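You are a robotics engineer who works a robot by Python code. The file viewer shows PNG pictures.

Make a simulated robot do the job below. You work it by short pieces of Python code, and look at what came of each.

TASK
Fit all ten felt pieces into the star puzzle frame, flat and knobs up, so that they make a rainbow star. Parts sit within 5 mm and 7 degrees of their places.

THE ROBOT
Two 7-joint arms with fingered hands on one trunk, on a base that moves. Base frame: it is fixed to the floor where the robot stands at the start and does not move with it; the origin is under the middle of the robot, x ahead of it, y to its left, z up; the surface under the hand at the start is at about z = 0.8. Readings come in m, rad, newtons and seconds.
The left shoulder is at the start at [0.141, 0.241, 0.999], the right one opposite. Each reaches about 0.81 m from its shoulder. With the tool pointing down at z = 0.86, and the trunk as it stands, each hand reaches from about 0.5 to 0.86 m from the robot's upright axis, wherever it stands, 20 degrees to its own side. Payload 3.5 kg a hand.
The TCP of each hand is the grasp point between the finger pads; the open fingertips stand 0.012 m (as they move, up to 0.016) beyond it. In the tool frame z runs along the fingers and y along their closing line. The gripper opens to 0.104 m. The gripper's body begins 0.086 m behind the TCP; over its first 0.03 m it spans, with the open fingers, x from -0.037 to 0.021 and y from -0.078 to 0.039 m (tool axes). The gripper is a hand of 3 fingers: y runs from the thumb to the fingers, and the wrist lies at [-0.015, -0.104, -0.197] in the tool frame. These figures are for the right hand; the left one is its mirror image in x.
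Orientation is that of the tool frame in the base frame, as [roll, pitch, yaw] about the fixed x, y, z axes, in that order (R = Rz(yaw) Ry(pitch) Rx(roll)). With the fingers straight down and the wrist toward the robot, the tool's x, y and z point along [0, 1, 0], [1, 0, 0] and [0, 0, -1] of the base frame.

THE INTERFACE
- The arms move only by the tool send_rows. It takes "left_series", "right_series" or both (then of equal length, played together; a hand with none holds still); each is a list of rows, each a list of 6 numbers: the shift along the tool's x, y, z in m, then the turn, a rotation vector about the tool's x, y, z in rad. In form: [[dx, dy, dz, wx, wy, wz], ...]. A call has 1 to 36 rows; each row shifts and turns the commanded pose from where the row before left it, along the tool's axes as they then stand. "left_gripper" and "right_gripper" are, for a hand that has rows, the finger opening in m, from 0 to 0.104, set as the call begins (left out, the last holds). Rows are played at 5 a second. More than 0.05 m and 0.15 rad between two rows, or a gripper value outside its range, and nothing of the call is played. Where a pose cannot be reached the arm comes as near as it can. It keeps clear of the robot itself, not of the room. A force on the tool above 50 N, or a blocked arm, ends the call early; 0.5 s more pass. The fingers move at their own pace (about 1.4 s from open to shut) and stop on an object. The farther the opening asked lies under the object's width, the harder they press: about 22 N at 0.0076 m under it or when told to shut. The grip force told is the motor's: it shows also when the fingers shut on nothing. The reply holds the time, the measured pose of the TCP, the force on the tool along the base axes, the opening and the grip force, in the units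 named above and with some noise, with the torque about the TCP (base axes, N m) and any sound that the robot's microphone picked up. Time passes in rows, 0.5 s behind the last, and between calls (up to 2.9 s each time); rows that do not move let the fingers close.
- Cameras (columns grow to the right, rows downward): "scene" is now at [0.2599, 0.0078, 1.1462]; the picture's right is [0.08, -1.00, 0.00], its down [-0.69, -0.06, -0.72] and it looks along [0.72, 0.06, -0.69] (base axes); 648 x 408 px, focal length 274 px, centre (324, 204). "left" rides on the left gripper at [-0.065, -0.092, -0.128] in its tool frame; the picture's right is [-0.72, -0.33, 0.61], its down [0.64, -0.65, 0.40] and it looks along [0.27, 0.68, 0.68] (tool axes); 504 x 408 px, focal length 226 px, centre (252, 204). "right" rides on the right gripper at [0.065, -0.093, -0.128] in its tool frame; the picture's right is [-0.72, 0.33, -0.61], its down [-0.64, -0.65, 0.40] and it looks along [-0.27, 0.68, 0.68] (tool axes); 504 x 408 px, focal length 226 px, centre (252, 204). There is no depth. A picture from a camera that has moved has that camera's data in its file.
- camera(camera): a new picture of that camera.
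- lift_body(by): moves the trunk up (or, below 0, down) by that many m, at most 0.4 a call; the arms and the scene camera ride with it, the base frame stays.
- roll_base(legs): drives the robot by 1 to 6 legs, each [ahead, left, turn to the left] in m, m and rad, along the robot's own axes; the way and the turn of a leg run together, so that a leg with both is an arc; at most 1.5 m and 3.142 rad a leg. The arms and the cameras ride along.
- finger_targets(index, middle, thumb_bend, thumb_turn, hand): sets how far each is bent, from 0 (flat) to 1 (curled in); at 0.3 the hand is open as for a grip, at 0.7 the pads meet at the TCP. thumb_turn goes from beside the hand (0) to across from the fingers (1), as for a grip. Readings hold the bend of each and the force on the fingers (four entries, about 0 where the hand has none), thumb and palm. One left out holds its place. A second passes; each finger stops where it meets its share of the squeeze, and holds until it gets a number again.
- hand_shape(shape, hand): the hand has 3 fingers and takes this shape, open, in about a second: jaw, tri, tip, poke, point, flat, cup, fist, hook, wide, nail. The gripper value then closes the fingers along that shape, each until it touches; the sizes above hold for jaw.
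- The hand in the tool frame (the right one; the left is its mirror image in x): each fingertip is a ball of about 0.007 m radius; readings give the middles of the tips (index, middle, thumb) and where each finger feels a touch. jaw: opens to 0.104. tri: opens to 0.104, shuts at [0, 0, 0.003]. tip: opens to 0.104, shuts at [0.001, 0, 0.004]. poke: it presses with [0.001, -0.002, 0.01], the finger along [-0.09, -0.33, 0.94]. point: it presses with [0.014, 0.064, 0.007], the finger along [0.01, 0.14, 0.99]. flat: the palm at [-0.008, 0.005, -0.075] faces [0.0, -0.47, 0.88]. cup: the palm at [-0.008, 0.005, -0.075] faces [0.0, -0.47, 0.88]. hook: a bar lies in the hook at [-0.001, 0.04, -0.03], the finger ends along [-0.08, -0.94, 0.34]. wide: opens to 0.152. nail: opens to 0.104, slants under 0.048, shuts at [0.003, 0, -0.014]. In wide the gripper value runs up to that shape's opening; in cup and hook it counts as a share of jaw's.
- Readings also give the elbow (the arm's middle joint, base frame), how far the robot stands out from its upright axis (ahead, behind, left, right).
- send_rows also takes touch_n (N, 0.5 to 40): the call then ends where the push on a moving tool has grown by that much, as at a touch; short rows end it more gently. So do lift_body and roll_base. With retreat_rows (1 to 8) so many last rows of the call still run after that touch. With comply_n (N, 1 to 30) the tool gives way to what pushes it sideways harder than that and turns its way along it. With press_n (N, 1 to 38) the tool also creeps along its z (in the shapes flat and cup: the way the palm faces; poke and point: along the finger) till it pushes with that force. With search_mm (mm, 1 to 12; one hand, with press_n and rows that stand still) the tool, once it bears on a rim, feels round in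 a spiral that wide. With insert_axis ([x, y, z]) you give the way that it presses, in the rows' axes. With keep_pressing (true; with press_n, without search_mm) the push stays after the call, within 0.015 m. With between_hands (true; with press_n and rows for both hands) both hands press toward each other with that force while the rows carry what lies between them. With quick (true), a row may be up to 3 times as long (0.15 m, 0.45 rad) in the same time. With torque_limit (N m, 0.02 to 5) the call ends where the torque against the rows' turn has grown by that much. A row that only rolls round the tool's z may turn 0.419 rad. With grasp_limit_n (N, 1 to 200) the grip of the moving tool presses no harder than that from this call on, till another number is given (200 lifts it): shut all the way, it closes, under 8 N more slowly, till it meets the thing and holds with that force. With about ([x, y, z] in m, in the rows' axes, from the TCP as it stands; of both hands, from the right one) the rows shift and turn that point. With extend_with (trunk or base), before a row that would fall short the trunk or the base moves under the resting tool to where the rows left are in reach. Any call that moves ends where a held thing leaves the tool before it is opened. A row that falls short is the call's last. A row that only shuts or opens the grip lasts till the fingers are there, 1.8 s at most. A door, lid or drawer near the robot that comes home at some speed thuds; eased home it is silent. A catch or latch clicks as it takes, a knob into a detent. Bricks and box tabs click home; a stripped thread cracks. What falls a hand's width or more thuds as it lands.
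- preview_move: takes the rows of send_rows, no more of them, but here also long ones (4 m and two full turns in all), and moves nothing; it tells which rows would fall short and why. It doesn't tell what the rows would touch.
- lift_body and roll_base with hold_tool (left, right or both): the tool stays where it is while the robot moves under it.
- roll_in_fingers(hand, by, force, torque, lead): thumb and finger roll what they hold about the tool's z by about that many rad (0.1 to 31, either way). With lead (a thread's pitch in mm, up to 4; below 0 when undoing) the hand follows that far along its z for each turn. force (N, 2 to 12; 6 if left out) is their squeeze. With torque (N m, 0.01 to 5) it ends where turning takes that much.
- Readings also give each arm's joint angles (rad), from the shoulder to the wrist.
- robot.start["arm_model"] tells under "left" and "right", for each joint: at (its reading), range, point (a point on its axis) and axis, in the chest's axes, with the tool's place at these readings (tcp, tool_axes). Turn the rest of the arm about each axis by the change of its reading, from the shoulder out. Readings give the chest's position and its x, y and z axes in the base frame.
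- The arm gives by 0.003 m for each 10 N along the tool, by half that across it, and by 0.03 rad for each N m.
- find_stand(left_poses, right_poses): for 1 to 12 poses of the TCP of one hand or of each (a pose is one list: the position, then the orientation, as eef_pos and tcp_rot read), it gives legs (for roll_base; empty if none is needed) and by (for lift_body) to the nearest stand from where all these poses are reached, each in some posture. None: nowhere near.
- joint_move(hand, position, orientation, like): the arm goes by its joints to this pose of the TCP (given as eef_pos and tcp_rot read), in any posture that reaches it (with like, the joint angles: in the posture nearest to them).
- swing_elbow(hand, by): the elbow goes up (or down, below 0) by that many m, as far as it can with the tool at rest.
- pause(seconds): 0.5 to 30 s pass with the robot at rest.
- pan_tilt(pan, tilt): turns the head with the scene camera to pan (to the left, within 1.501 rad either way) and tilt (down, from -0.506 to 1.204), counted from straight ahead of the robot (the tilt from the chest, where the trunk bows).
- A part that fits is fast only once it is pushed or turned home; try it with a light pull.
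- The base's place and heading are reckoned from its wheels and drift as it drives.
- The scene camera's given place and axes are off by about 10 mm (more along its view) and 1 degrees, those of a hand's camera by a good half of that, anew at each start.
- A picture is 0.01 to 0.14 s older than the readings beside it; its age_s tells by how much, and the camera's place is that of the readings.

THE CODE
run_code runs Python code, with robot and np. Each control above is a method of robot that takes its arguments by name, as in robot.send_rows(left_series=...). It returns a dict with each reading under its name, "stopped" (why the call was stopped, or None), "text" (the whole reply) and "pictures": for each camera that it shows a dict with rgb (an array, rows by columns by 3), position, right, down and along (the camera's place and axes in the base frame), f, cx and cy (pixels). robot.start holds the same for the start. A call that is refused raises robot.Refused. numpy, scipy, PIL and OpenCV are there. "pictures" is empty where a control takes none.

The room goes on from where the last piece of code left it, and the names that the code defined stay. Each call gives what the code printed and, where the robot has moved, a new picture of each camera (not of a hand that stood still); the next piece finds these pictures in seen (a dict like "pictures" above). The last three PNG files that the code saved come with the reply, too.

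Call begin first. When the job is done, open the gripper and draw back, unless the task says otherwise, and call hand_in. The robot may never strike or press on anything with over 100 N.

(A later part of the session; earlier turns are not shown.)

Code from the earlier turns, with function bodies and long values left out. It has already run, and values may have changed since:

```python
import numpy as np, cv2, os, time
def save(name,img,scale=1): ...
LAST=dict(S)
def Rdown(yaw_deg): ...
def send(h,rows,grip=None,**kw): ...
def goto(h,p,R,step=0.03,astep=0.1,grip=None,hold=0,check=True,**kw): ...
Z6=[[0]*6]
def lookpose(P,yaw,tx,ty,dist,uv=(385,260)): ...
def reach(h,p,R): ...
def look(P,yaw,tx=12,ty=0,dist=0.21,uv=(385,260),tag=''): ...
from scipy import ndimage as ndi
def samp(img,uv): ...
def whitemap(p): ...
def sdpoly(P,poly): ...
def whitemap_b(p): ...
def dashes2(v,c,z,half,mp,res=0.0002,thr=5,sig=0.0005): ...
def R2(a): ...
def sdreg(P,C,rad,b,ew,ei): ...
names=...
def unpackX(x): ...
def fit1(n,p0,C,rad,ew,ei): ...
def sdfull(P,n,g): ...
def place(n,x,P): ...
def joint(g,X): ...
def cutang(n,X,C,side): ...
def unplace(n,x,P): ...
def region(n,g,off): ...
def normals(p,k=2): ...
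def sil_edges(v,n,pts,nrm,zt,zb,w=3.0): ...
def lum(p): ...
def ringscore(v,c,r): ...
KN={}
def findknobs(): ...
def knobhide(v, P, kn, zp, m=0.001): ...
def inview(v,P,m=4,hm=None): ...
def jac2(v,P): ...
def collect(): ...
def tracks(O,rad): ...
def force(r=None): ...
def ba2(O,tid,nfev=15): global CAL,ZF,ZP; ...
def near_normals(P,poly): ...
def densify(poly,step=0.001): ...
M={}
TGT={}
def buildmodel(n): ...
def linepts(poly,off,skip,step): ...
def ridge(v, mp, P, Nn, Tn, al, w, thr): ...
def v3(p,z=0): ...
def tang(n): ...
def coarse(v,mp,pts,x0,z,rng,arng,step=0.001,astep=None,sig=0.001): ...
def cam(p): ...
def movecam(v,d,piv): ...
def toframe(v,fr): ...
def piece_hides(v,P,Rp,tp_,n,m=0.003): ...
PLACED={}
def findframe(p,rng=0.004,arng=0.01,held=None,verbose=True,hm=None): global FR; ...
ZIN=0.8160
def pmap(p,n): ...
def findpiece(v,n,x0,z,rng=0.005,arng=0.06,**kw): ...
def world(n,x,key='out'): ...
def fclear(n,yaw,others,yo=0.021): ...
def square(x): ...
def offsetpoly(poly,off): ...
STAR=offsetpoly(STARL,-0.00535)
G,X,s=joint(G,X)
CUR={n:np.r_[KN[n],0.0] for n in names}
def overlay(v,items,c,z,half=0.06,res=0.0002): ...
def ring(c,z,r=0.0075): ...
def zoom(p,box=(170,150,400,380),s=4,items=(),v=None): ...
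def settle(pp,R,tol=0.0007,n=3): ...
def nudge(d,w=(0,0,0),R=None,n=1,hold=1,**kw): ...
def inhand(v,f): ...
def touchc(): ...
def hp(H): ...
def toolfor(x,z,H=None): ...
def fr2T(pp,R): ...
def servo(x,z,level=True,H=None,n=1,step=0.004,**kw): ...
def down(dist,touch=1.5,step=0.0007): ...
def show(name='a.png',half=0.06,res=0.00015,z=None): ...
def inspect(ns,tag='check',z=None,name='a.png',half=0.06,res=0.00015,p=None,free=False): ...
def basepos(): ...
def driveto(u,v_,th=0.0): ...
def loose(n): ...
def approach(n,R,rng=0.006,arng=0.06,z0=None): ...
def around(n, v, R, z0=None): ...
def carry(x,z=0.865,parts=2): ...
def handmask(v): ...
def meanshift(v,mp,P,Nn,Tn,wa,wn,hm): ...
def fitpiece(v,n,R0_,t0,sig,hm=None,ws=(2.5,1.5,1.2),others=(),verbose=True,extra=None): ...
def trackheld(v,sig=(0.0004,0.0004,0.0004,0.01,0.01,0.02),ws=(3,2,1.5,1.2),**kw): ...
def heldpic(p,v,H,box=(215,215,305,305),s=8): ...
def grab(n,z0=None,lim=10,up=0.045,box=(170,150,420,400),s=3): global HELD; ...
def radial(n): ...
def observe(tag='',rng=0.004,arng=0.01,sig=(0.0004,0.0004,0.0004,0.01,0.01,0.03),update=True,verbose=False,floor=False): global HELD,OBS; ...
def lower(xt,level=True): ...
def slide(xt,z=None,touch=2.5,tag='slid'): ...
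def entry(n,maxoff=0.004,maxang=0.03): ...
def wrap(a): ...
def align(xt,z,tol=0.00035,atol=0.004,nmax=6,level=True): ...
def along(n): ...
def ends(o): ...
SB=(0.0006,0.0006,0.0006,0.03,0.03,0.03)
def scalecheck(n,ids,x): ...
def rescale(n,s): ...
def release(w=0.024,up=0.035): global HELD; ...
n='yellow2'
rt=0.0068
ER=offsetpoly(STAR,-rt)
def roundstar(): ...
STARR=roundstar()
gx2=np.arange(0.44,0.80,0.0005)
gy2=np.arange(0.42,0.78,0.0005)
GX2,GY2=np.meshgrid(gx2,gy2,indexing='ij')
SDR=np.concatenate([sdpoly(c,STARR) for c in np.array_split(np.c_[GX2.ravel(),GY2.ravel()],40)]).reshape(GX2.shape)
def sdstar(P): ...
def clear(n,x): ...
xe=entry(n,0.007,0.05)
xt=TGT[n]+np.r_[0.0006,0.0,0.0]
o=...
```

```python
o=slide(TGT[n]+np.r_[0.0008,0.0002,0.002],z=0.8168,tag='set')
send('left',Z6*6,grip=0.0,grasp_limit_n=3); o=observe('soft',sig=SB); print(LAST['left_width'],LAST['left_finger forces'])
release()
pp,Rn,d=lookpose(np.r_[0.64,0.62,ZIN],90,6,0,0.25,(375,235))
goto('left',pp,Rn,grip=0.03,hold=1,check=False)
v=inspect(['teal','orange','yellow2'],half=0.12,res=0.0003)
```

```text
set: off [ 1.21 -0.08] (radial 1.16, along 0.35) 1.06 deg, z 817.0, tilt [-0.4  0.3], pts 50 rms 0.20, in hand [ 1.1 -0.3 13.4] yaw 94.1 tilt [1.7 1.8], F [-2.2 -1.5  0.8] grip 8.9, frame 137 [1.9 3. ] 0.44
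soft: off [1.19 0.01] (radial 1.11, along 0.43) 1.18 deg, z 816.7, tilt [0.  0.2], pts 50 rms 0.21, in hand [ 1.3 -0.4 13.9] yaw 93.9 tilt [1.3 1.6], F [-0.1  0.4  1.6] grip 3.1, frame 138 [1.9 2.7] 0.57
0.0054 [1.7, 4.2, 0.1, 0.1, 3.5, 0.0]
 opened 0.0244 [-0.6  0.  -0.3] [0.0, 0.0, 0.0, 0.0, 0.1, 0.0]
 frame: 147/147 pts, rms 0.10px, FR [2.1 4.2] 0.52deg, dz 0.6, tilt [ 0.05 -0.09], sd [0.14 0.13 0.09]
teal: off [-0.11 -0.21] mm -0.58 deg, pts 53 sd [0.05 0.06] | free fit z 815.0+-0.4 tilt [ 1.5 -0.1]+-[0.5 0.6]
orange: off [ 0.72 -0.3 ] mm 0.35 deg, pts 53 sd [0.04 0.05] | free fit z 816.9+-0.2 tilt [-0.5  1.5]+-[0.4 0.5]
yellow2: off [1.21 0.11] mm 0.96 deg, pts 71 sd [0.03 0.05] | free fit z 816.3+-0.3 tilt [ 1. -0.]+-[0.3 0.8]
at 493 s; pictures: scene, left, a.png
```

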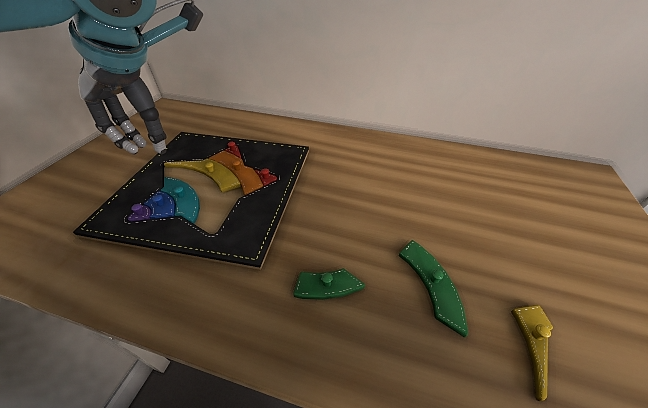

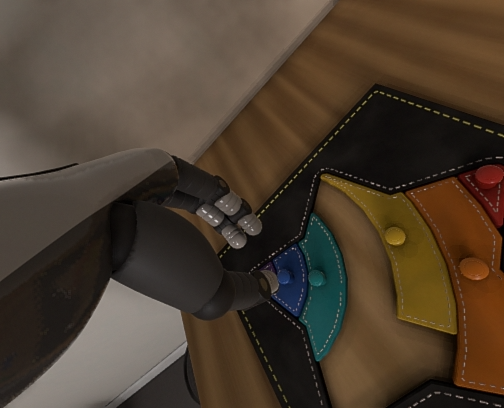

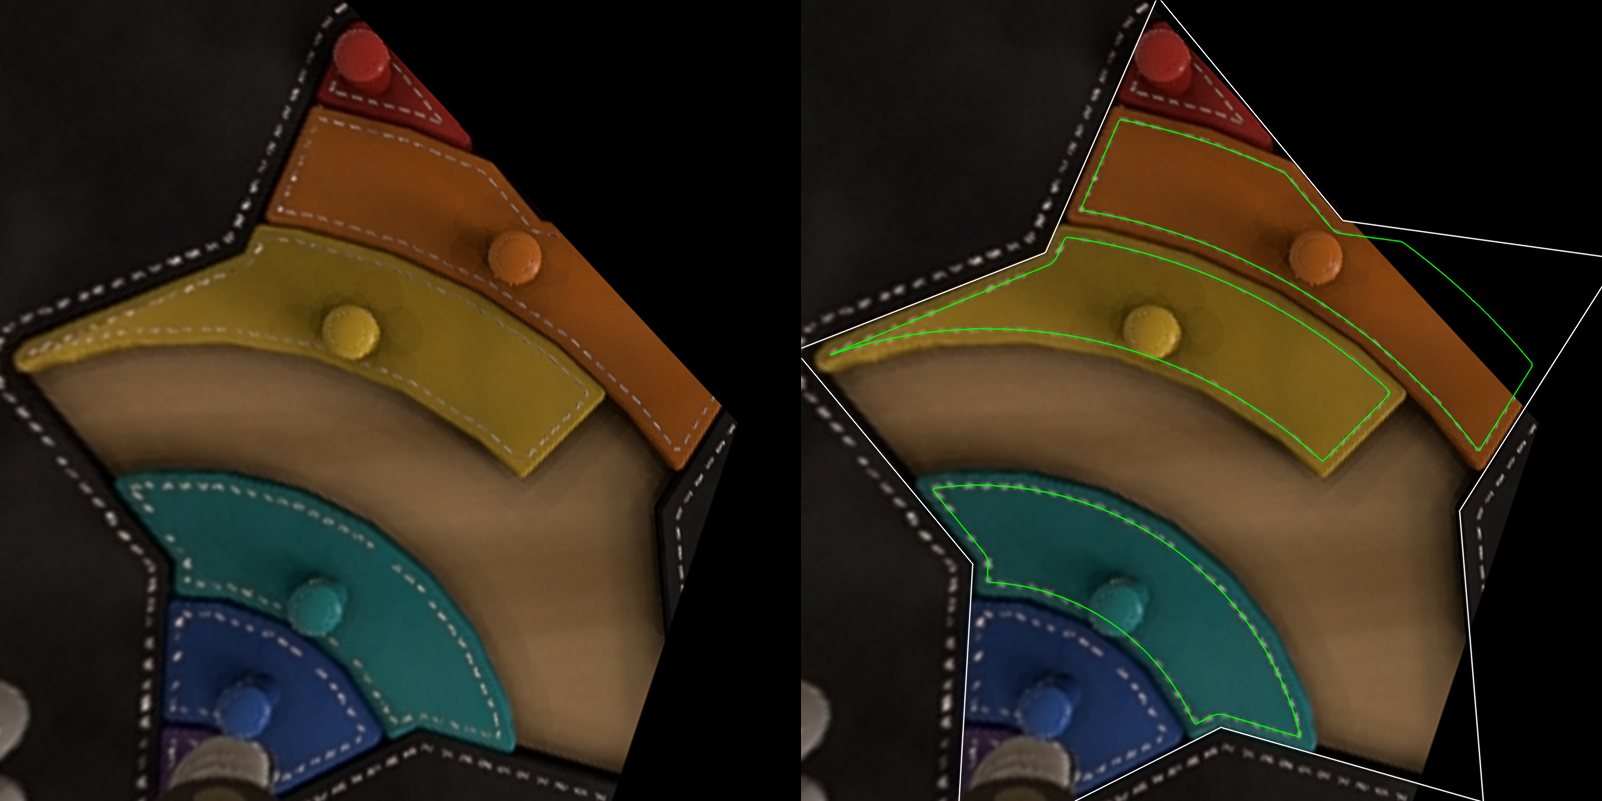

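```python
goto('left',np.array([0.60,0.52,0.91]),Rdown(45),check=False)
driveto(-0.02,0.11)
p=look([0.61,0.56,0.81],50,8,dist=0.3,uv=(375,225),tag='frame'); v=findframe(p,0.02,0.04)
v=inspect(['teal','orange','yellow2','red2'],p=p,name=None)
n='yellow1'; CUR[n]=loose(n); R=Rdown(40)
print(reach('left',np.r_[CUR[n][:2],0.83],R))
goto('left',np.array([0.54,0.3,0.9]),Rdown(40),check=False)
p,v,f=approach(n,R); p,v,f=around(n,v,R); print(LAST['stands out'])
grab(n,box=(150,130,430,408),s=2.6,lim=12,up=0.04)
```

```text
base [0.0097, 0.1137, -0.276] None stands [0.595, 0.24, 0.518, 0.605]
[-0.0214  0.1121 -0.0025]
goto residual [-0.0005 -0.     -0.0035] 0.006 ['time_s: 499.3', "left joints allow a turn about the tool's z of: [1.92, -1.222]"]
162 frame 50 [0.544 0.61  0.957] [-0.0646 -0.0921 -0.1283] [-0.09  0.08 -0.05] [0.611, 0.24, 0.578, 0.605]
 frame: 238/245 pts, rms 0.12px, FR [1.5 1.8] 0.39deg, dz 0.3, tilt [-0.09 -0.05], sd [0.14 0.12 0.12]
 frame: 238/245 pts, rms 0.12px, FR [1.5 1.8] 0.39deg, dz 0.3, tilt [-0.09 -0.05], sd [0.14 0.12 0.12]
teal: off [ 0.2 -0. ] mm -0.55 deg, pts 52 sd [0.07 0.08] | free fit z 816.5+-0.8 tilt [-0.1  1.2]+-[0.7 0.8]
orange: off [ 0.78 -0.3 ] mm 0.40 deg, pts 63 sd [0.05 0.06] | free fit z 817.1+-0.6 tilt [0.5 0.4]+-[0.3 0.6]
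yellow2: off [1.4  0.34] mm 0.93 deg, pts 62 sd [0.06 0.08] | free fit z 816.7+-0.8 tilt [ 0.2 -0.4]+-[0.4 0.8]
red2: off [ 0.07 -0.47] mm -0.16 deg, pts 16 sd [0.08 0.07] | free fit z 817.7+-1.9 tilt [ 0.3 -1.1]+-[1.6 1.8]
(True, 'every row is in reach')
 yellow1: 26+23/26 pts, rms 0.12/0.50px, at [500.5  56.8 808.2] yaw 0.4 tilt [-0. -0.] sd [0.08 0.06 0.01] [0.01 0.01 0.1 ]
 yellow1: 15+15/15 pts, rms 0.12/0.59px, at [499.6  55.6 808.2] yaw 0.3 tilt [-0.  0.] sd [0.1  0.07 0.01] [0.01 0.01 0.1 ]
 knob off centre (tool axes, mm) [-0.9 -1.8 12.7] F [ 1.   0.2 -0.6] [0.0, 0.0, 0.0, 0.0, 0.1, 0.1]
[0.571, 0.24, 0.3, 0.605]
 width 0.0043 force 8.6 touch [-0.0017  0.0031  0.0068  0.007   0.0044  0.0022] [9.4, 3.8, 0.0, 0.0, 8.4, 0.0] F [ 0.3 -0.7  2. ]
 yellow1: 22+18/23 pts, rms 0.10/0.55px, at [503.   58.2 808.3] yaw -1.1 tilt [0.1 0.1] sd [0.12 0.23 0.28] [0.53 0.4  0.36]
  in hand [-0.9  1.4 12.7] yaw 131.1 tilt [0.3 0.4]
 yellow1: 23+21/23 pts, rms 0.15/0.52px, at [503.9  57.7 848.1] yaw -0.2 tilt [1.4 0.1] sd [0.11 0.21 0.25] [0.91 0.51 0.48]
  in hand [-1.1  1.4 12.6] yaw 130.1 tilt [-0.6  1.4] [-0.0013  0.0017  0.0068  0.005   0.0038  0.0045]
at 516 s; pictures: scene, right, left, a.png
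```

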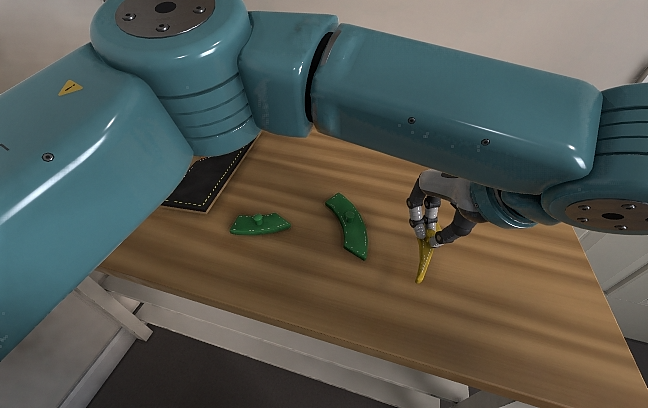

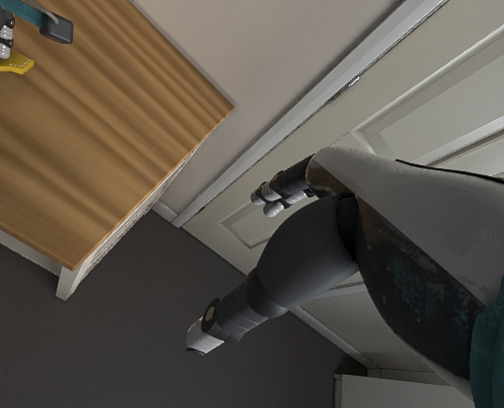

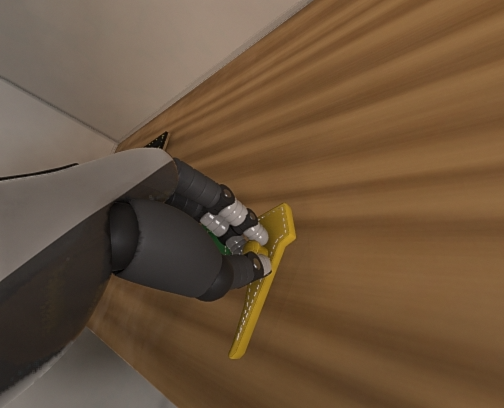

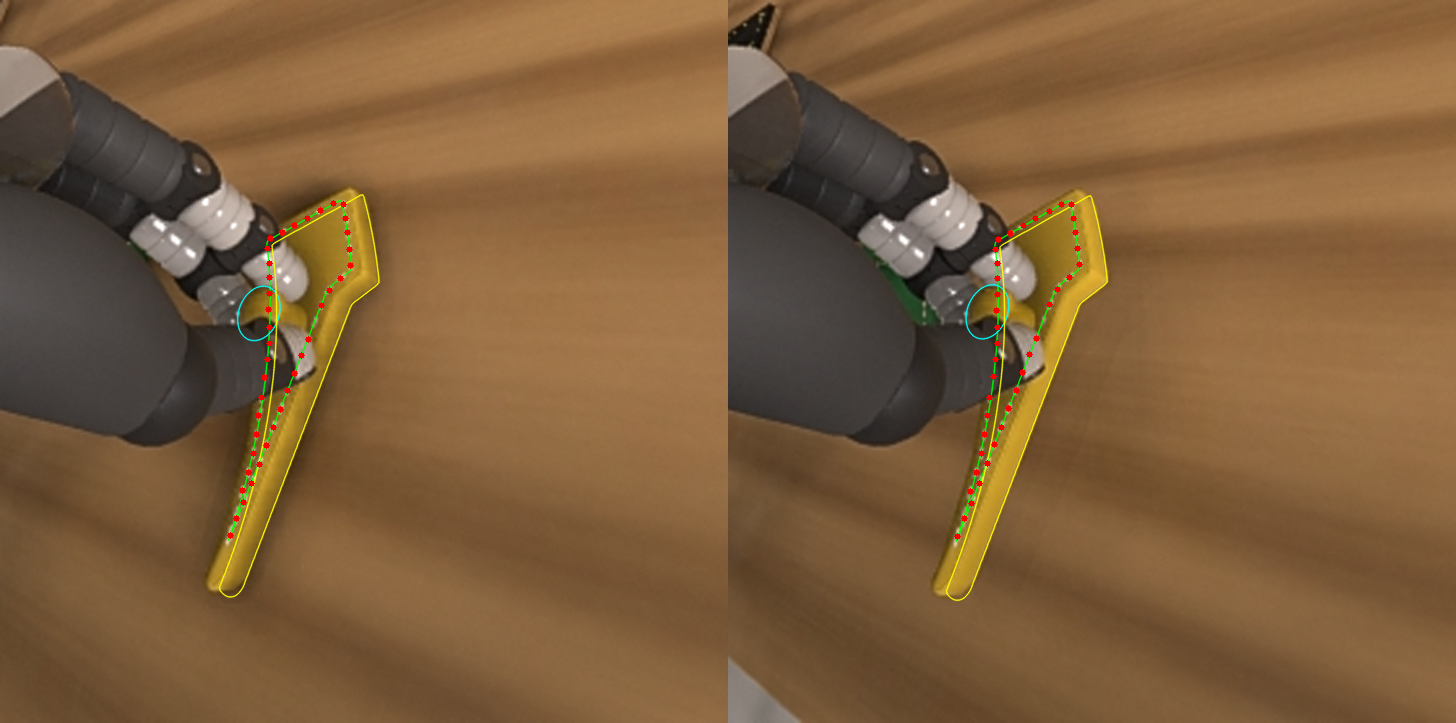

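```python
xe=entry(n,0.008,0.07)
if carry(xe,0.864,2):
    o=observe('hover',0.008,0.02,sig=(0.001,0.001,0.001,0.03,0.03,0.06),verbose=True)
    servo(xe,0.84); o=observe('mid',sig=SB)
    o=align(xe,0.826,tol=0.0007,atol=0.008,nmax=4); ends(o); print(clear(n,o['x']))
    show(half=0.09,res=0.0002)
```

```text
entry [ 0.53  0.58 -0.01] {'wall': np.float64(1.73), 'orange': np.float64(2.49), 'yellow2': np.float64(1.89)}
 yaw [40. 59.]
 stands [0.599, 0.24, 0.441, 0.605] elbow [0.36 0.48 1.12]
 stands [0.641, 0.24, 0.56, 0.605] elbow [0.28 0.59 1.08]
 frame: 192/212 pts, rms 0.09px, FR [1.9 2.5] 0.54deg, dz 0.5, tilt [ 0.08 -0.06], sd [0.08 0.04 0.06]
hover: off [ 3.67 -1.67] (radial 3.31, along 2.29) -1.64 deg, z 862.8, tilt [0.  0.3], pts 22 rms 0.17, in hand [-1.3  1.7 12.1] yaw 131.7 tilt [-0.5  1.4], F [-0.6  0.4  0.5] grip 12.1, frame 192 [1.9 2.5] 0.54
mid: off [-1.61  2.22] (radial -2.73, along -0.24) 2.26 deg, z 839.5, tilt [-0.3  0.5], pts 23 rms 0.09, in hand [-1.2  1.6 12.8] yaw 129.4 tilt [-0.   1.5], F [ 1.1 -0.4  0.8] grip 12.0, frame 179 [0.9 1.9] 0.46
align0: off [ 0.9  -0.35] (radial 0.76, along 0.59) -2.20 deg, z 826.8, tilt [-0.2  0.2], pts 24 rms 0.11, in hand [-1.3  1.6 12.7] yaw 131.5 tilt [0.2 1.6], F [ 0.  -0.1  0.6] grip 11.6, frame 197 [1.8 3.2] 0.57
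align1: off [0.11 1.18] (radial -0.96, along 0.70) 0.41 deg, z 825.8, tilt [-0.8 -0.7], pts 22 rms 0.11, in hand [-0.8  1.6 12.7] yaw 130.9 tilt [0.6 0.9], F [-0.1 -0.2  0.2] grip 11.4, frame 200 [2.  1.9] 0.57
align2: off [0.07 0.79] (radial -0.64, along 0.46) -0.33 deg, z 825.6, tilt [ 0.  -0.1], pts 23 rms 0.09, in hand [-0.8  1.6 12.7] yaw 131.2 tilt [0.7 0.6], F [ 0.4  0.3 -0.2] grip 11.7, frame 200 [0.9 2.2] 0.56
   bottom z: left end 817.6, right end 817.6, min 817.6 max 817.7; wall gap left 11.06 right 1.02
{'wall': np.float64(0.0011136691009484385), 'orange': np.float64(0.002780730150858184), 'yellow2': np.float64(0.002060298698380957)}
at 527 s; pictures: scene, left, a.png
```

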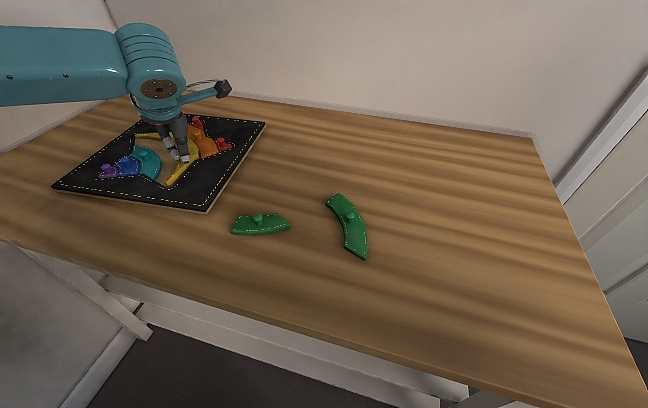

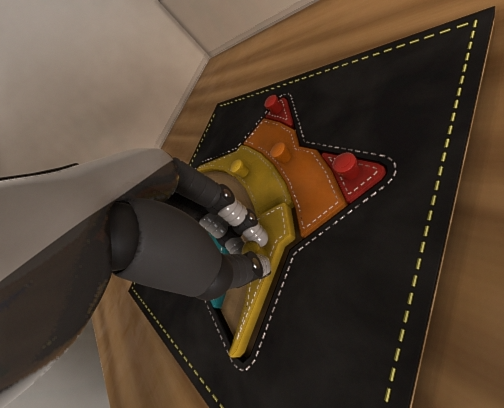

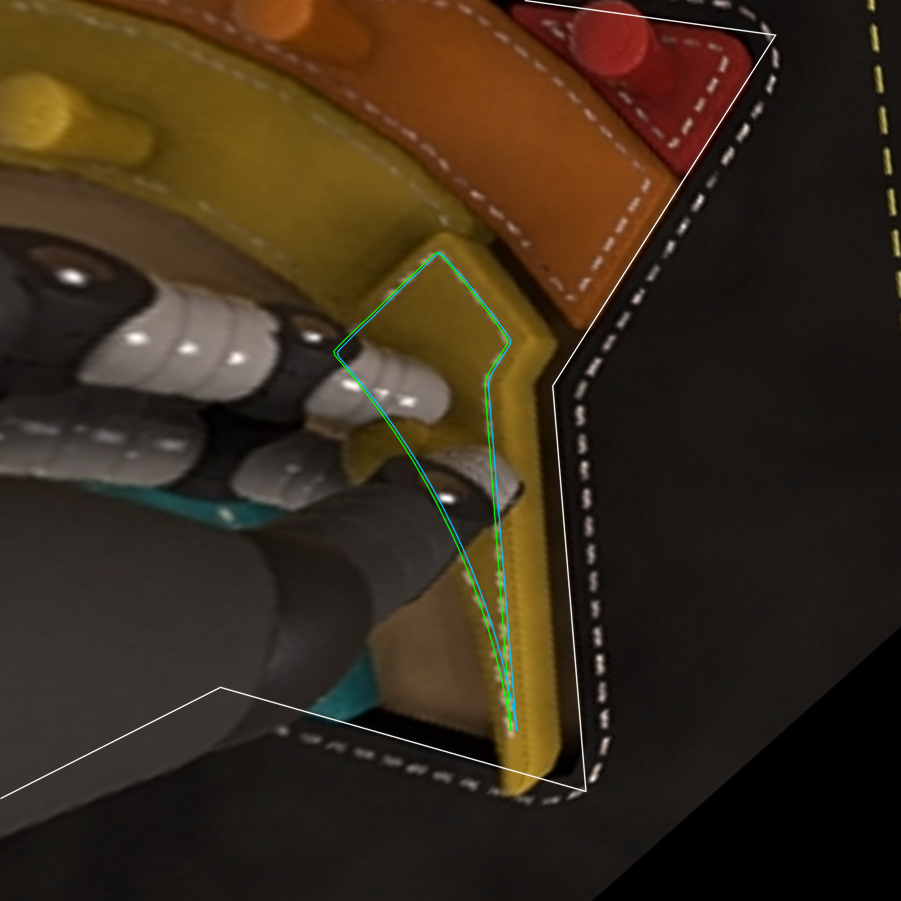

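```python
xe=TGT[n]+np.r_[0.0006,0.0009,0]
o=align(xe,0.825,tol=0.0005,atol=0.008,nmax=3,level=False); ends(o); print(clear(n,o['x']))
down(0.0045,touch=2); o=observe('enter',sig=SB); ends(o); print(clear(n,o['x']))
show(half=0.09,res=0.0002)
```

```text
align0: off [1.04 1.15] (radial -0.45, along 1.49) -0.07 deg, z 825.5, tilt [-0.1 -0.3], pts 22 rms 0.09, in hand [-0.7  1.7 12.8] yaw 131.4 tilt [0.8 0.3], F [-0.1 -0.  -0.3] grip 12.1, frame 195 [1.6 1.6] 0.52
align1: off [0.94 1.22] (radial -0.56, along 1.43) -0.13 deg, z 824.3, tilt [-0.2 -0.3], pts 22 rms 0.09, in hand [-0.7  1.7 12.8] yaw 131.5 tilt [0.8 0.2], F [-0.3 -0.2  1.6] grip 11.7, frame 196 [1.4 1.9] 0.51
   bottom z: left end 816.5, right end 816.0, min 816.0 max 816.6; wall gap left 12.05 right 1.87
{'wall': np.float64(0.001980693779511583), 'orange': np.float64(0.0026221402424428525), 'yellow2': np.float64(0.0011487667892286636)}
 down: no touch
enter: off [0.13 1.06] (radial -0.84, along 0.66) -0.10 deg, z 819.9, tilt [-0.2 -0.8], pts 22 rms 0.09, in hand [-0.7  1.8 12.9] yaw 131.4 tilt [ 0.5 -0.1], F [ 0.2 -0.7 -1.2] grip 11.9, frame 198 [1.5 2.1] 0.51
   bottom z: left end 812.2, right end 811.5, min 811.5 max 812.4; wall gap left 11.55 right 1.14
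{'wall': np.float64(0.0012284633935057214), 'orange': np.float64(0.0030585160265992305), 'yellow2': np.float64(0.00182445936681444)}
at 532 s; pictures: scene, left, a.png
```

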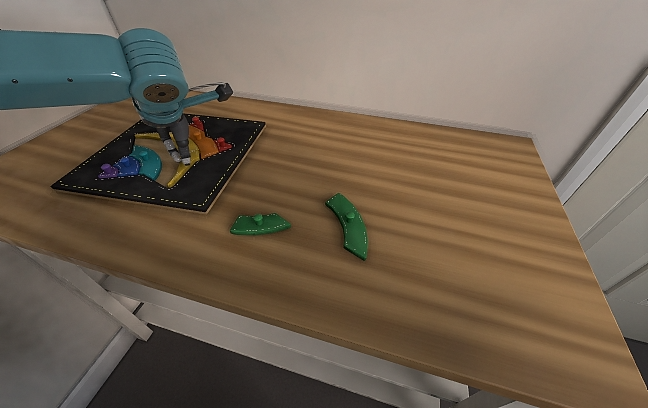

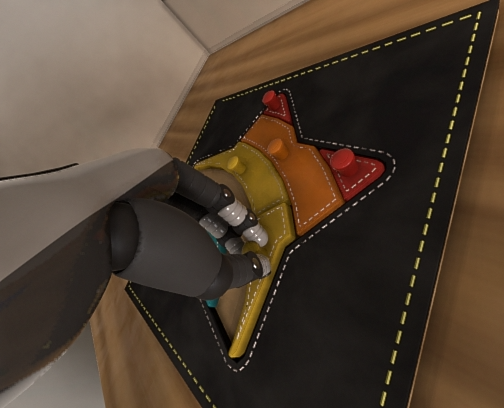

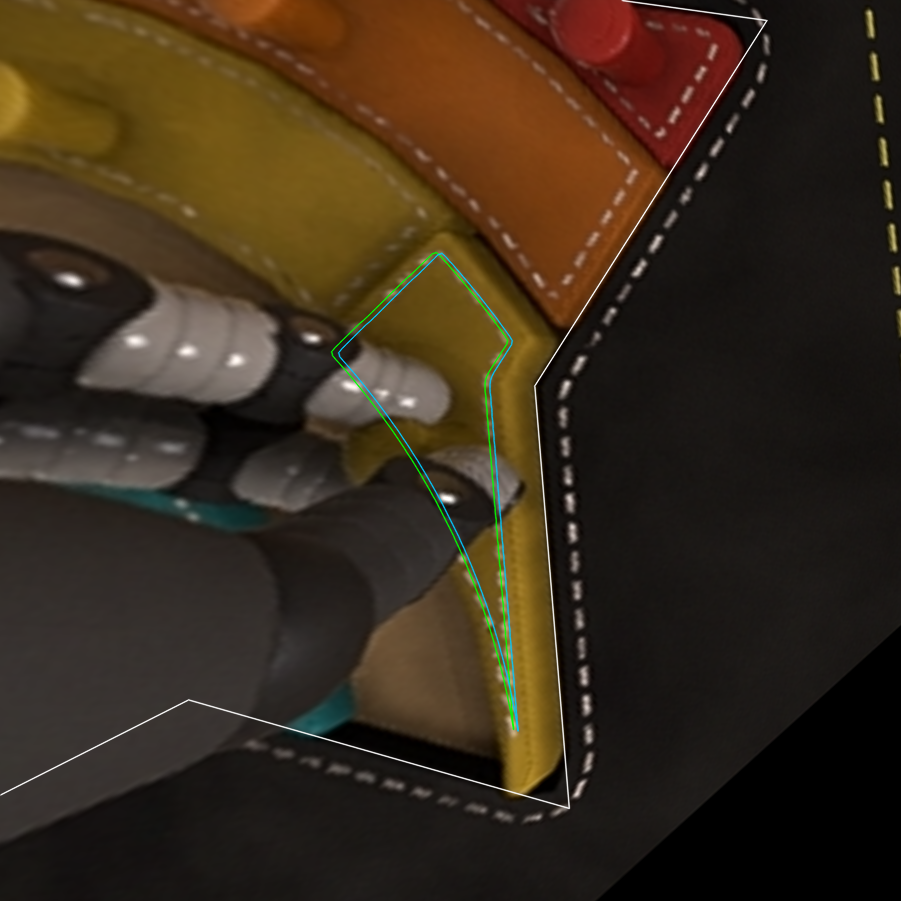

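```python
down(o['t'][2]-0.817,touch=2); o=observe('in',sig=SB); ends(o)
xt=TGT[n]+np.r_[0.0002,-0.0007,0]; print(clear(n,xt))
for k in range(3):
    o=slide(xt,z=0.8164); ends(o); print(clear(n,o['x']))
    if o['e'][1]<-0.0003 and abs(o['e'][2])<0.008: break
send('left',Z6*6,grip=0.0,grasp_limit_n=3); o=observe('soft',sig=SB)
release()
pp,Rn,d=lookpose(np.r_[0.575,0.54,ZIN],50,8,0,0.23,(375,235))
goto('left',pp,Rn,grip=0.03,hold=1,check=False)
v=inspect(['teal','yellow1','yellow2'],half=0.12,res=0.0003)
```

```text
down: stopped in row 5 (left hand): the force 
in: off [1.6  0.94] (radial 0.02, along 1.85) 0.37 deg, z 816.7, tilt [ 0.5 -0.9], pts 23 rms 0.12, in hand [-1.2  1.9 12.9] yaw 130.9 tilt [-0.1  0.1], F [-1.1  0.6  0.4] grip 12.2, frame 198 [1.2 2.3] 0.55
   bottom z: left end 808.6, right end 809.0, min 808.3 max 809.1; wall gap left 12.45 right 1.71
{'wall': np.float64(0.00047913318852281457), 'orange': np.float64(0.0017760912852007233), 'yellow2': np.float64(0.003023246931043005)}
slid: off [ 0.33 -0.27] (radial 0.40, along 0.15) -0.22 deg, z 816.7, tilt [ 0.5 -0.8], pts 23 rms 0.11, in hand [-1.4  2.1 12.9] yaw 131.1 tilt [-0.1  0.2], F [ 0.2 -1.   1.1] grip 12.3, frame 194 [1.  2.9] 0.42
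   bottom z: left end 808.6, right end 808.9, min 808.2 max 809.1; wall gap left 10.42 right 1.23
{'wall': np.float64(0.0008894742505930585), 'orange': np.float64(0.0018812750439838677), 'yellow2': np.float64(0.002618357310371425)}
slid: off [ 0.31 -0.17] (radial 0.31, along 0.18) 0.21 deg, z 816.6, tilt [ 0.7 -0.7], pts 23 rms 0.10, in hand [-1.4  2.2 12.9] yaw 131.2 tilt [-0.1  0.5], F [-0.   0.4  0.4] grip 12.2, frame 193 [0.8 3. ] 0.54
   bottom z: left end 808.4, right end 809.2, min 808.1 max 809.3; wall gap left 10.69 right 0.87
{'wall': np.float64(0.0007631364299913138), 'orange': np.float64(0.0021975671997151724), 'yellow2': np.float64(0.0025856760427151685)}
slid: off [ 0.63 -0.95] (radial 1.14, along 0.05) 0.24 deg, z 816.8, tilt [ 0.5 -0.6], pts 23 rms 0.12, in hand [-1.4  2.1 13.1] yaw 130.7 tilt [0.1 0.5], F [0.2 4.4 0.3] grip 12.2, frame 197 [1.2 1.9] 0.54
   bottom z: left end 808.7, right end 809.2, min 808.5 max 809.3; wall gap left 10.23 right 0.01
{'wall': np.float64(-8.230270552288255e-05), 'orange': np.float64(0.0014255759098698623), 'yellow2': np.float64(0.0029004474640079805)}
soft: off [ 0.47 -0.9 ] (radial 1.02, along -0.06) -0.38 deg, z 816.7, tilt [-0.5 -0. ], pts 23 rms 0.11, in hand [-1.   2.3 13.3] yaw 131.2 tilt [1.1 0.5], F [-0.3  3.   0.7] grip 2.9, frame 196 [1.3 1.8] 0.45
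 opened 0.0234 [ 0.  -0.5 -0.3] [0.1, 0.1, 0.1, 0.0, 0.1, 0.0]
 frame: 206/207 pts, rms 0.12px, FR [1.3 3.4] 0.52deg, dz 0.3, tilt [-0.08 -0.13], sd [0.09 0.07 0.12]
teal: off [ 0.2  -0.01] mm -0.49 deg, pts 51 sd [0.06 0.07] | free fit z 816.1+-0.6 tilt [0.2 0.4]+-[0.5 0.6]
yellow1: off [ 0.75 -0.68] mm -0.02 deg, pts 40 sd [0.06 0.04] | free fit z 815.6+-0.8 tilt [-0.8  0.2]+-[1.2 1.1]
yellow2: off [1.45 0.33] mm 0.97 deg, pts 62 sd [0.05 0.07] | free fit z 816.3+-0.6 tilt [0.1 0. ]+-[0.2 0.5]
at 546 s; pictures: scene, left, a.png
```

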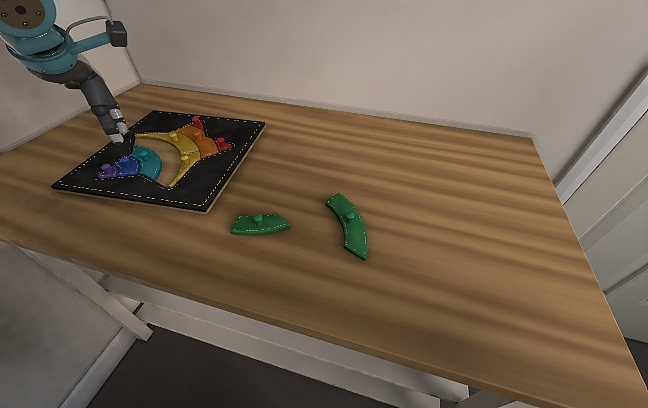

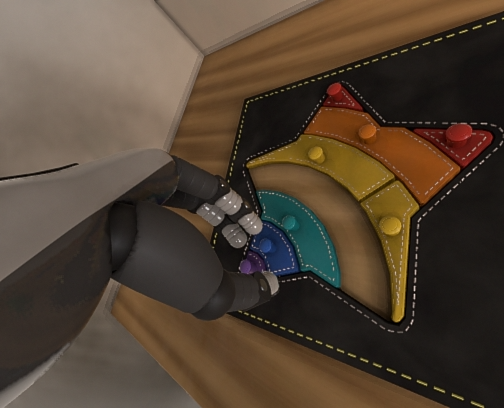

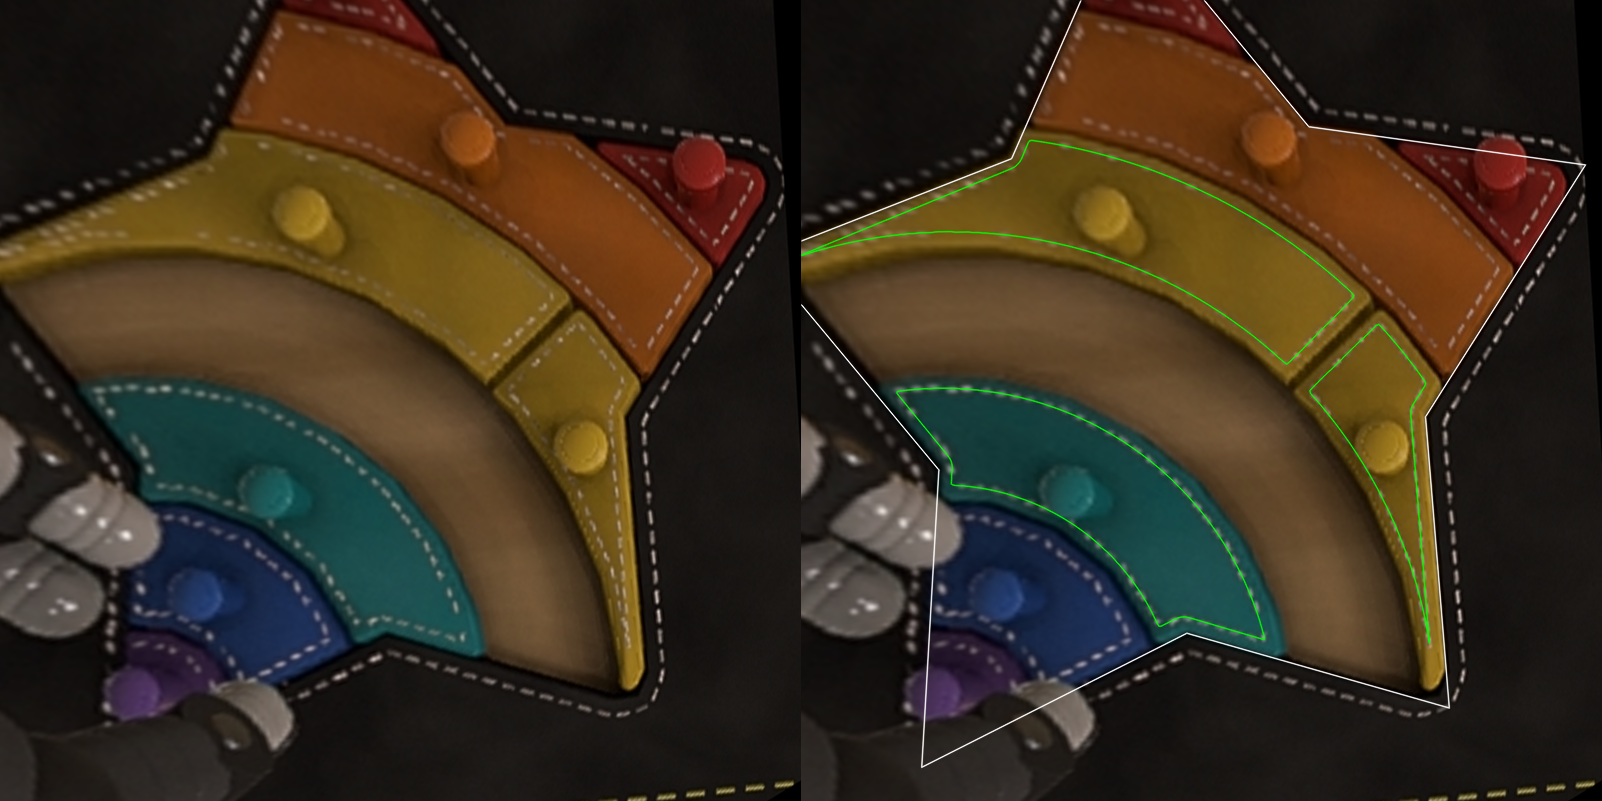

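```python
n='green1'
def arcpose(n,da,dr=0.0,dth=0.0):
    d=TGT[n][:2]-G[:2]; d=d*(1+dr/np.linalg.norm(d)); return np.r_[G[:2]+R2(da)@d,TGT[n][2]+da+dth]
for da in(-1.5,-5,-10,-15,-20,-25,-30):
    best=max(((min(v for k,v in clear(n,arcpose(n,np.radians(da),dr/1000,np.radians(dt))).items()),dr,dt) for dr in np.arange(-0.25,1.6,0.25) for dt in(-1.5,-1,-0.5,0,0.5)))
    print(da,np.round([best[0]*1000,*best[1:]],2))
CUR[n]=loose(n); R=Rdown(-75)
print(reach('left',np.r_[CUR[n][:2],0.83],R),reach('left',np.r_[TGT[n][:2],0.85],Rdown(79)))
goto('left',np.array([0.55,0.40,0.9]),Rdown(-10),check=False)
p,v,f=approach(n,R,rng=0.008); p,v,f=around(n,v,R); print(LAST['stands out'])
grab(n,box=(150,130,430,408),s=2.6,lim=12,up=0.04)
```

```text
-1.5 [0.94 0.25 0.  ]
-5 [1.06 0.75 0.5 ]
-10 [1.21 0.75 0.5 ]
-15 [1.29 0.75 0.5 ]
-20 [1.36 0.5  0.  ]
-25 [1.55 1.   0.5 ]
-30 [1.6  0.75 0.  ]
(True, 'every row is in reach') (True, 'every row is in reach')
 green1: 23+22/23 pts, rms 0.09/0.36px, at [487.4 321.2 808.2] yaw 0.7 tilt [ 0. -0.] sd [0.06 0.06 0.01] [0.01 0.01 0.13]
 green1: 16+16/16 pts, rms 0.14/0.31px, at [487.9 319.7 808.2] yaw 0.7 tilt [ 0. -0.] sd [0.08 0.08 0.01] [0.01 0.01 0.2 ]
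 knob off centre (tool axes, mm) [ 0.8  0.3 14.5] F [ 0.  -0.8  0.2] [0.0, 0.0, 0.1, 0.0, 0.1, 0.0]
[0.555, 0.24, 0.572, 0.605]
 width 0.0029 force 12.2 touch [0.0014 0.0022 0.0067 0.0035 0.0044 0.0025] [4.7, 8.5, 0.0, 0.0, 10.9, 0.1] F [-0.3 -0.4  0.4]
 green1: 17+16/17 pts, rms 0.11/0.35px, at [488.8 316.8 808.2] yaw 4.3 tilt [ 0.5 -0.1] sd [0.24 0.18 0.43] [0.45 0.45 0.28]
  in hand [ 1.3  2.3 14.8] yaw 10.7 tilt [ 0.1 -0.1]
 green1: 17+17/17 pts, rms 0.11/0.42px, at [488.8 317.3 847.5] yaw 4.9 tilt [ 2.2 -0.8] sd [0.23 0.18 0.36] [0.63 0.59 0.29]
  in hand [ 1.1  2.1 14.8] yaw 10.2 tilt [1.6 0.9] [0.0011 0.0025 0.0065 0.0036 0.0034 0.0031]
at 562 s; pictures: scene, left, a.png
```

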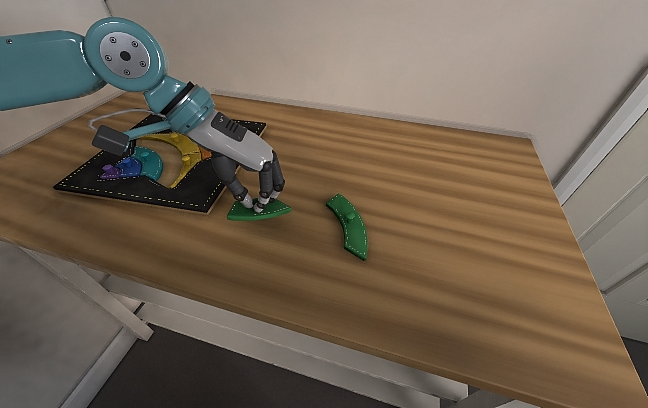

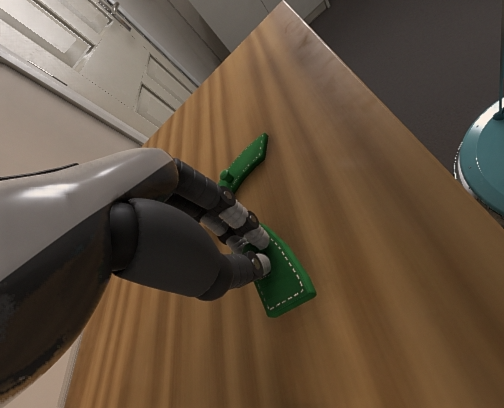

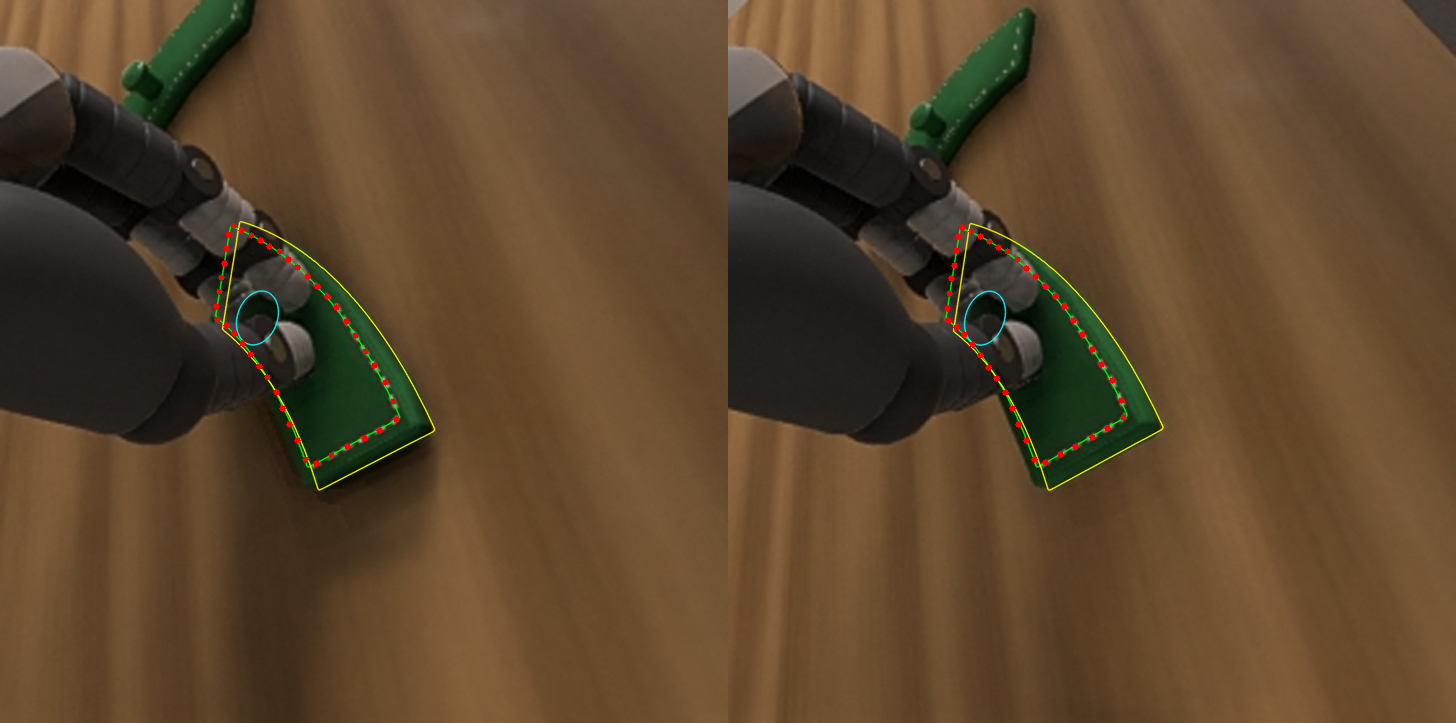

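```python
xe=arcpose(n,np.radians(-6),0.00075,np.radians(0.5))
nudge([0.03,0.02,0.02])
if carry(xe,0.866,3):
    o=observe('hover',0.008,0.02,sig=(0.001,0.001,0.001,0.03,0.03,0.06),verbose=True)
    servo(xe,0.842); o=observe('mid',sig=SB)
    o=align(xe,0.8262,tol=0.0004,atol=0.006,nmax=5); ends(o); print(clear(n,o['x']), (o['x']-xe)*[1000,1000,57.3])
    show(half=0.09,res=0.0002)
```

```text
yaw [-75.  69.]
 stands [0.624, 0.24, 0.592, 0.605] elbow [0.22 0.63 1.04]
 stands [0.656, 0.24, 0.585, 0.605] elbow [0.23 0.62 1.05]
 stands [0.686, 0.24, 0.59, 0.605] elbow [0.3  0.58 1.07]
 frame: 135/135 pts, rms 0.10px, FR [0.8 3.2] 0.40deg, dz 0.3, tilt [-0. -0.], sd [0.09 0.08 0.07]
hover: off [ -2.27 -12.4 ] (radial -1.76, along -12.48) -6.07 deg, z 866.1, tilt [-0.8 -0.5], pts 18 rms 0.07, in hand [ 1.9  1.4 14.5] yaw 10.9 tilt [2.3 0.2], F [-0.6 -0.1  0. ] grip 12.2, frame 135 [0.8 3.2] 0.40
mid: off [  0.47 -13.04] (radial 1.00, along -13.01) -6.65 deg, z 842.3, tilt [0.1 0.1], pts 18 rms 0.07, in hand [ 1.5  1.4 14.4] yaw 11.9 tilt [2.4 0.4], F [ 0.7 -0.3 -1.4] grip 11.8, frame 126 [1.5 2.1] 0.40
align0: off [ -0.88 -13.89] (radial -0.32, along -13.92) -5.74 deg, z 826.5, tilt [0.  0.1], pts 18 rms 0.07, in hand [ 1.5  1.4 14.3] yaw 12.0 tilt [2.4 0.3], F [ 0.1  0.2 -0.9] grip 11.9, frame 122 [0.9 2.7] 0.49
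align1: off [ -0.14 -12.74] (radial 0.37, along -12.73) -5.26 deg, z 826.4, tilt [0. 0.], pts 18 rms 0.07, in hand [ 1.4  1.4 14.3] yaw 12.1 tilt [2.4 0.3], F [-0.5  0.3  0.3] grip 12.0, frame 120 [1.2 2.3] 0.43
   bottom z: left end 818.4, right end 818.4, min 818.4 max 818.5; wall gap left 10.76 right 44.17
{'wall': np.float64(0.010758252457444427), 'teal': np.float64(0.0013984007338626603), 'yellow2': np.float64(0.0009422423430855646)} [0.30365391 0.12984515 0.23907154]
at 576 s; pictures: scene, left, a.png
```

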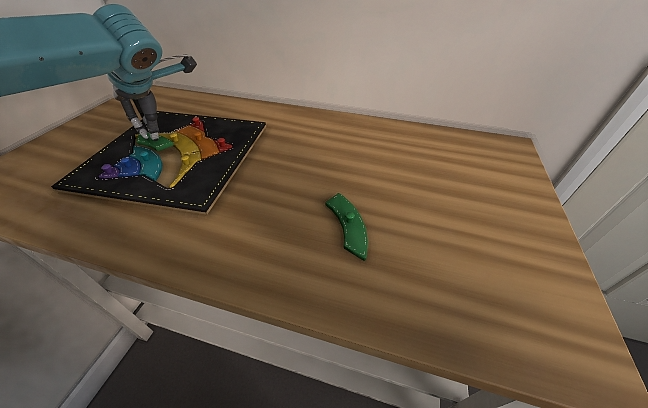

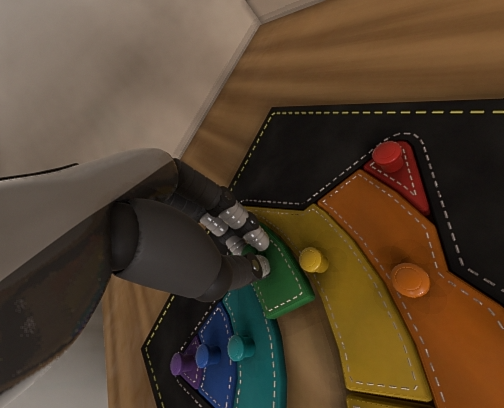

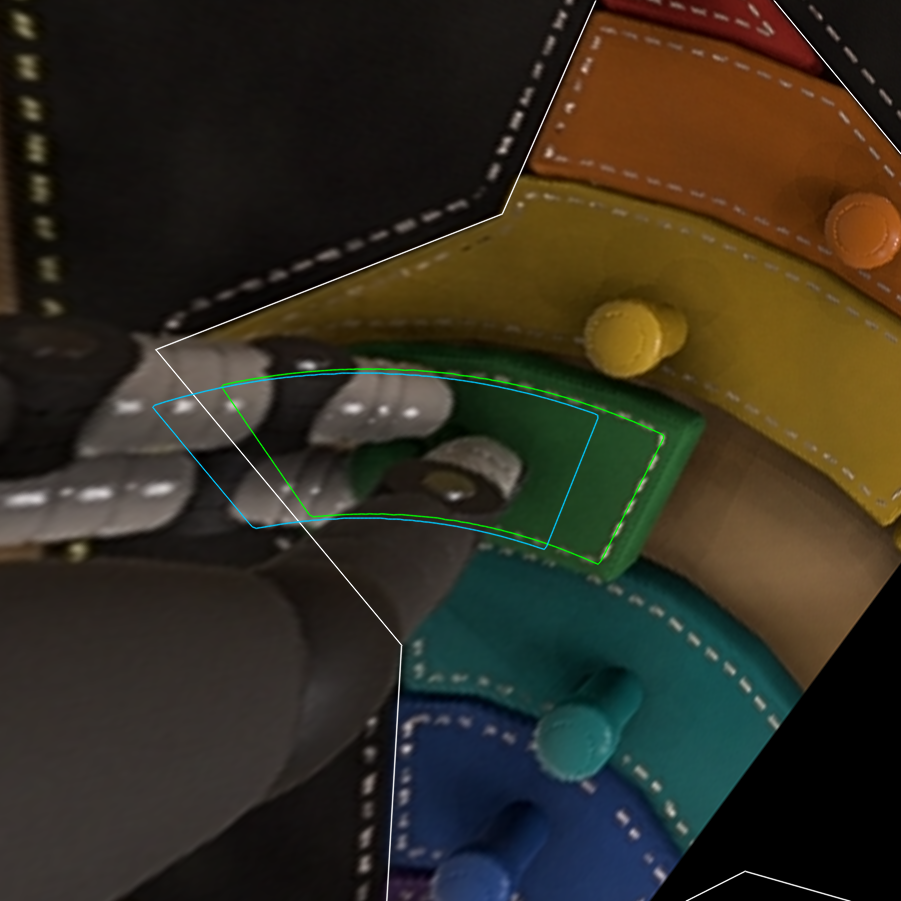

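```python
down(0.0049,touch=2); o=observe('enter',sig=SB); ends(o); print(clear(n,o['x']))
if np.abs(o['R'][:2,2]).max()<0.02 and o['t'][2]<0.8228:
    down(o['t'][2]-0.8172,touch=2); o=observe('in',sig=SB); ends(o); print(clear(n,o['x']))
show(half=0.09,res=0.0002)
```

```text
down: no touch
enter: off [ -0.14 -11.58] (radial 0.33, along -11.58) -4.18 deg, z 821.9, tilt [ 1.  -0.1], pts 18 rms 0.06, in hand [ 1.9  1.5 14.1] yaw 11.0 tilt [1.5 0.5], F [-0.8  0.5  0.2] grip 11.5, frame 119 [1.4 3.8] 0.46
   bottom z: left end 813.9, right end 814.0, min 813.6 max 814.4; wall gap left 10.73 right 42.99
{'wall': np.float64(0.01037927166766858), 'teal': np.float64(0.0009494334373680137), 'yellow2': np.float64(0.001093519816698525)}
 down: no touch
in: off [ -0.75 -11.89] (radial -0.26, along -11.91) -3.55 deg, z 816.9, tilt [ 0.3 -0.1], pts 18 rms 0.08, in hand [ 1.8  1.6 14.3] yaw 10.3 tilt [2.2 0.3], F [ 0.3  0.7 -0.3] grip 11.9, frame 118 [0.6 2.8] 0.46
   bottom z: left end 808.9, right end 808.8, min 808.7 max 809.0; wall gap left 10.50 right 43.91
{'wall': np.float64(0.01016121006566243), 'teal': np.float64(-2.277789955280634e-05), 'yellow2': np.float64(0.0010725615308284156)}
at 580 s; pictures: scene, left, a.png
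```

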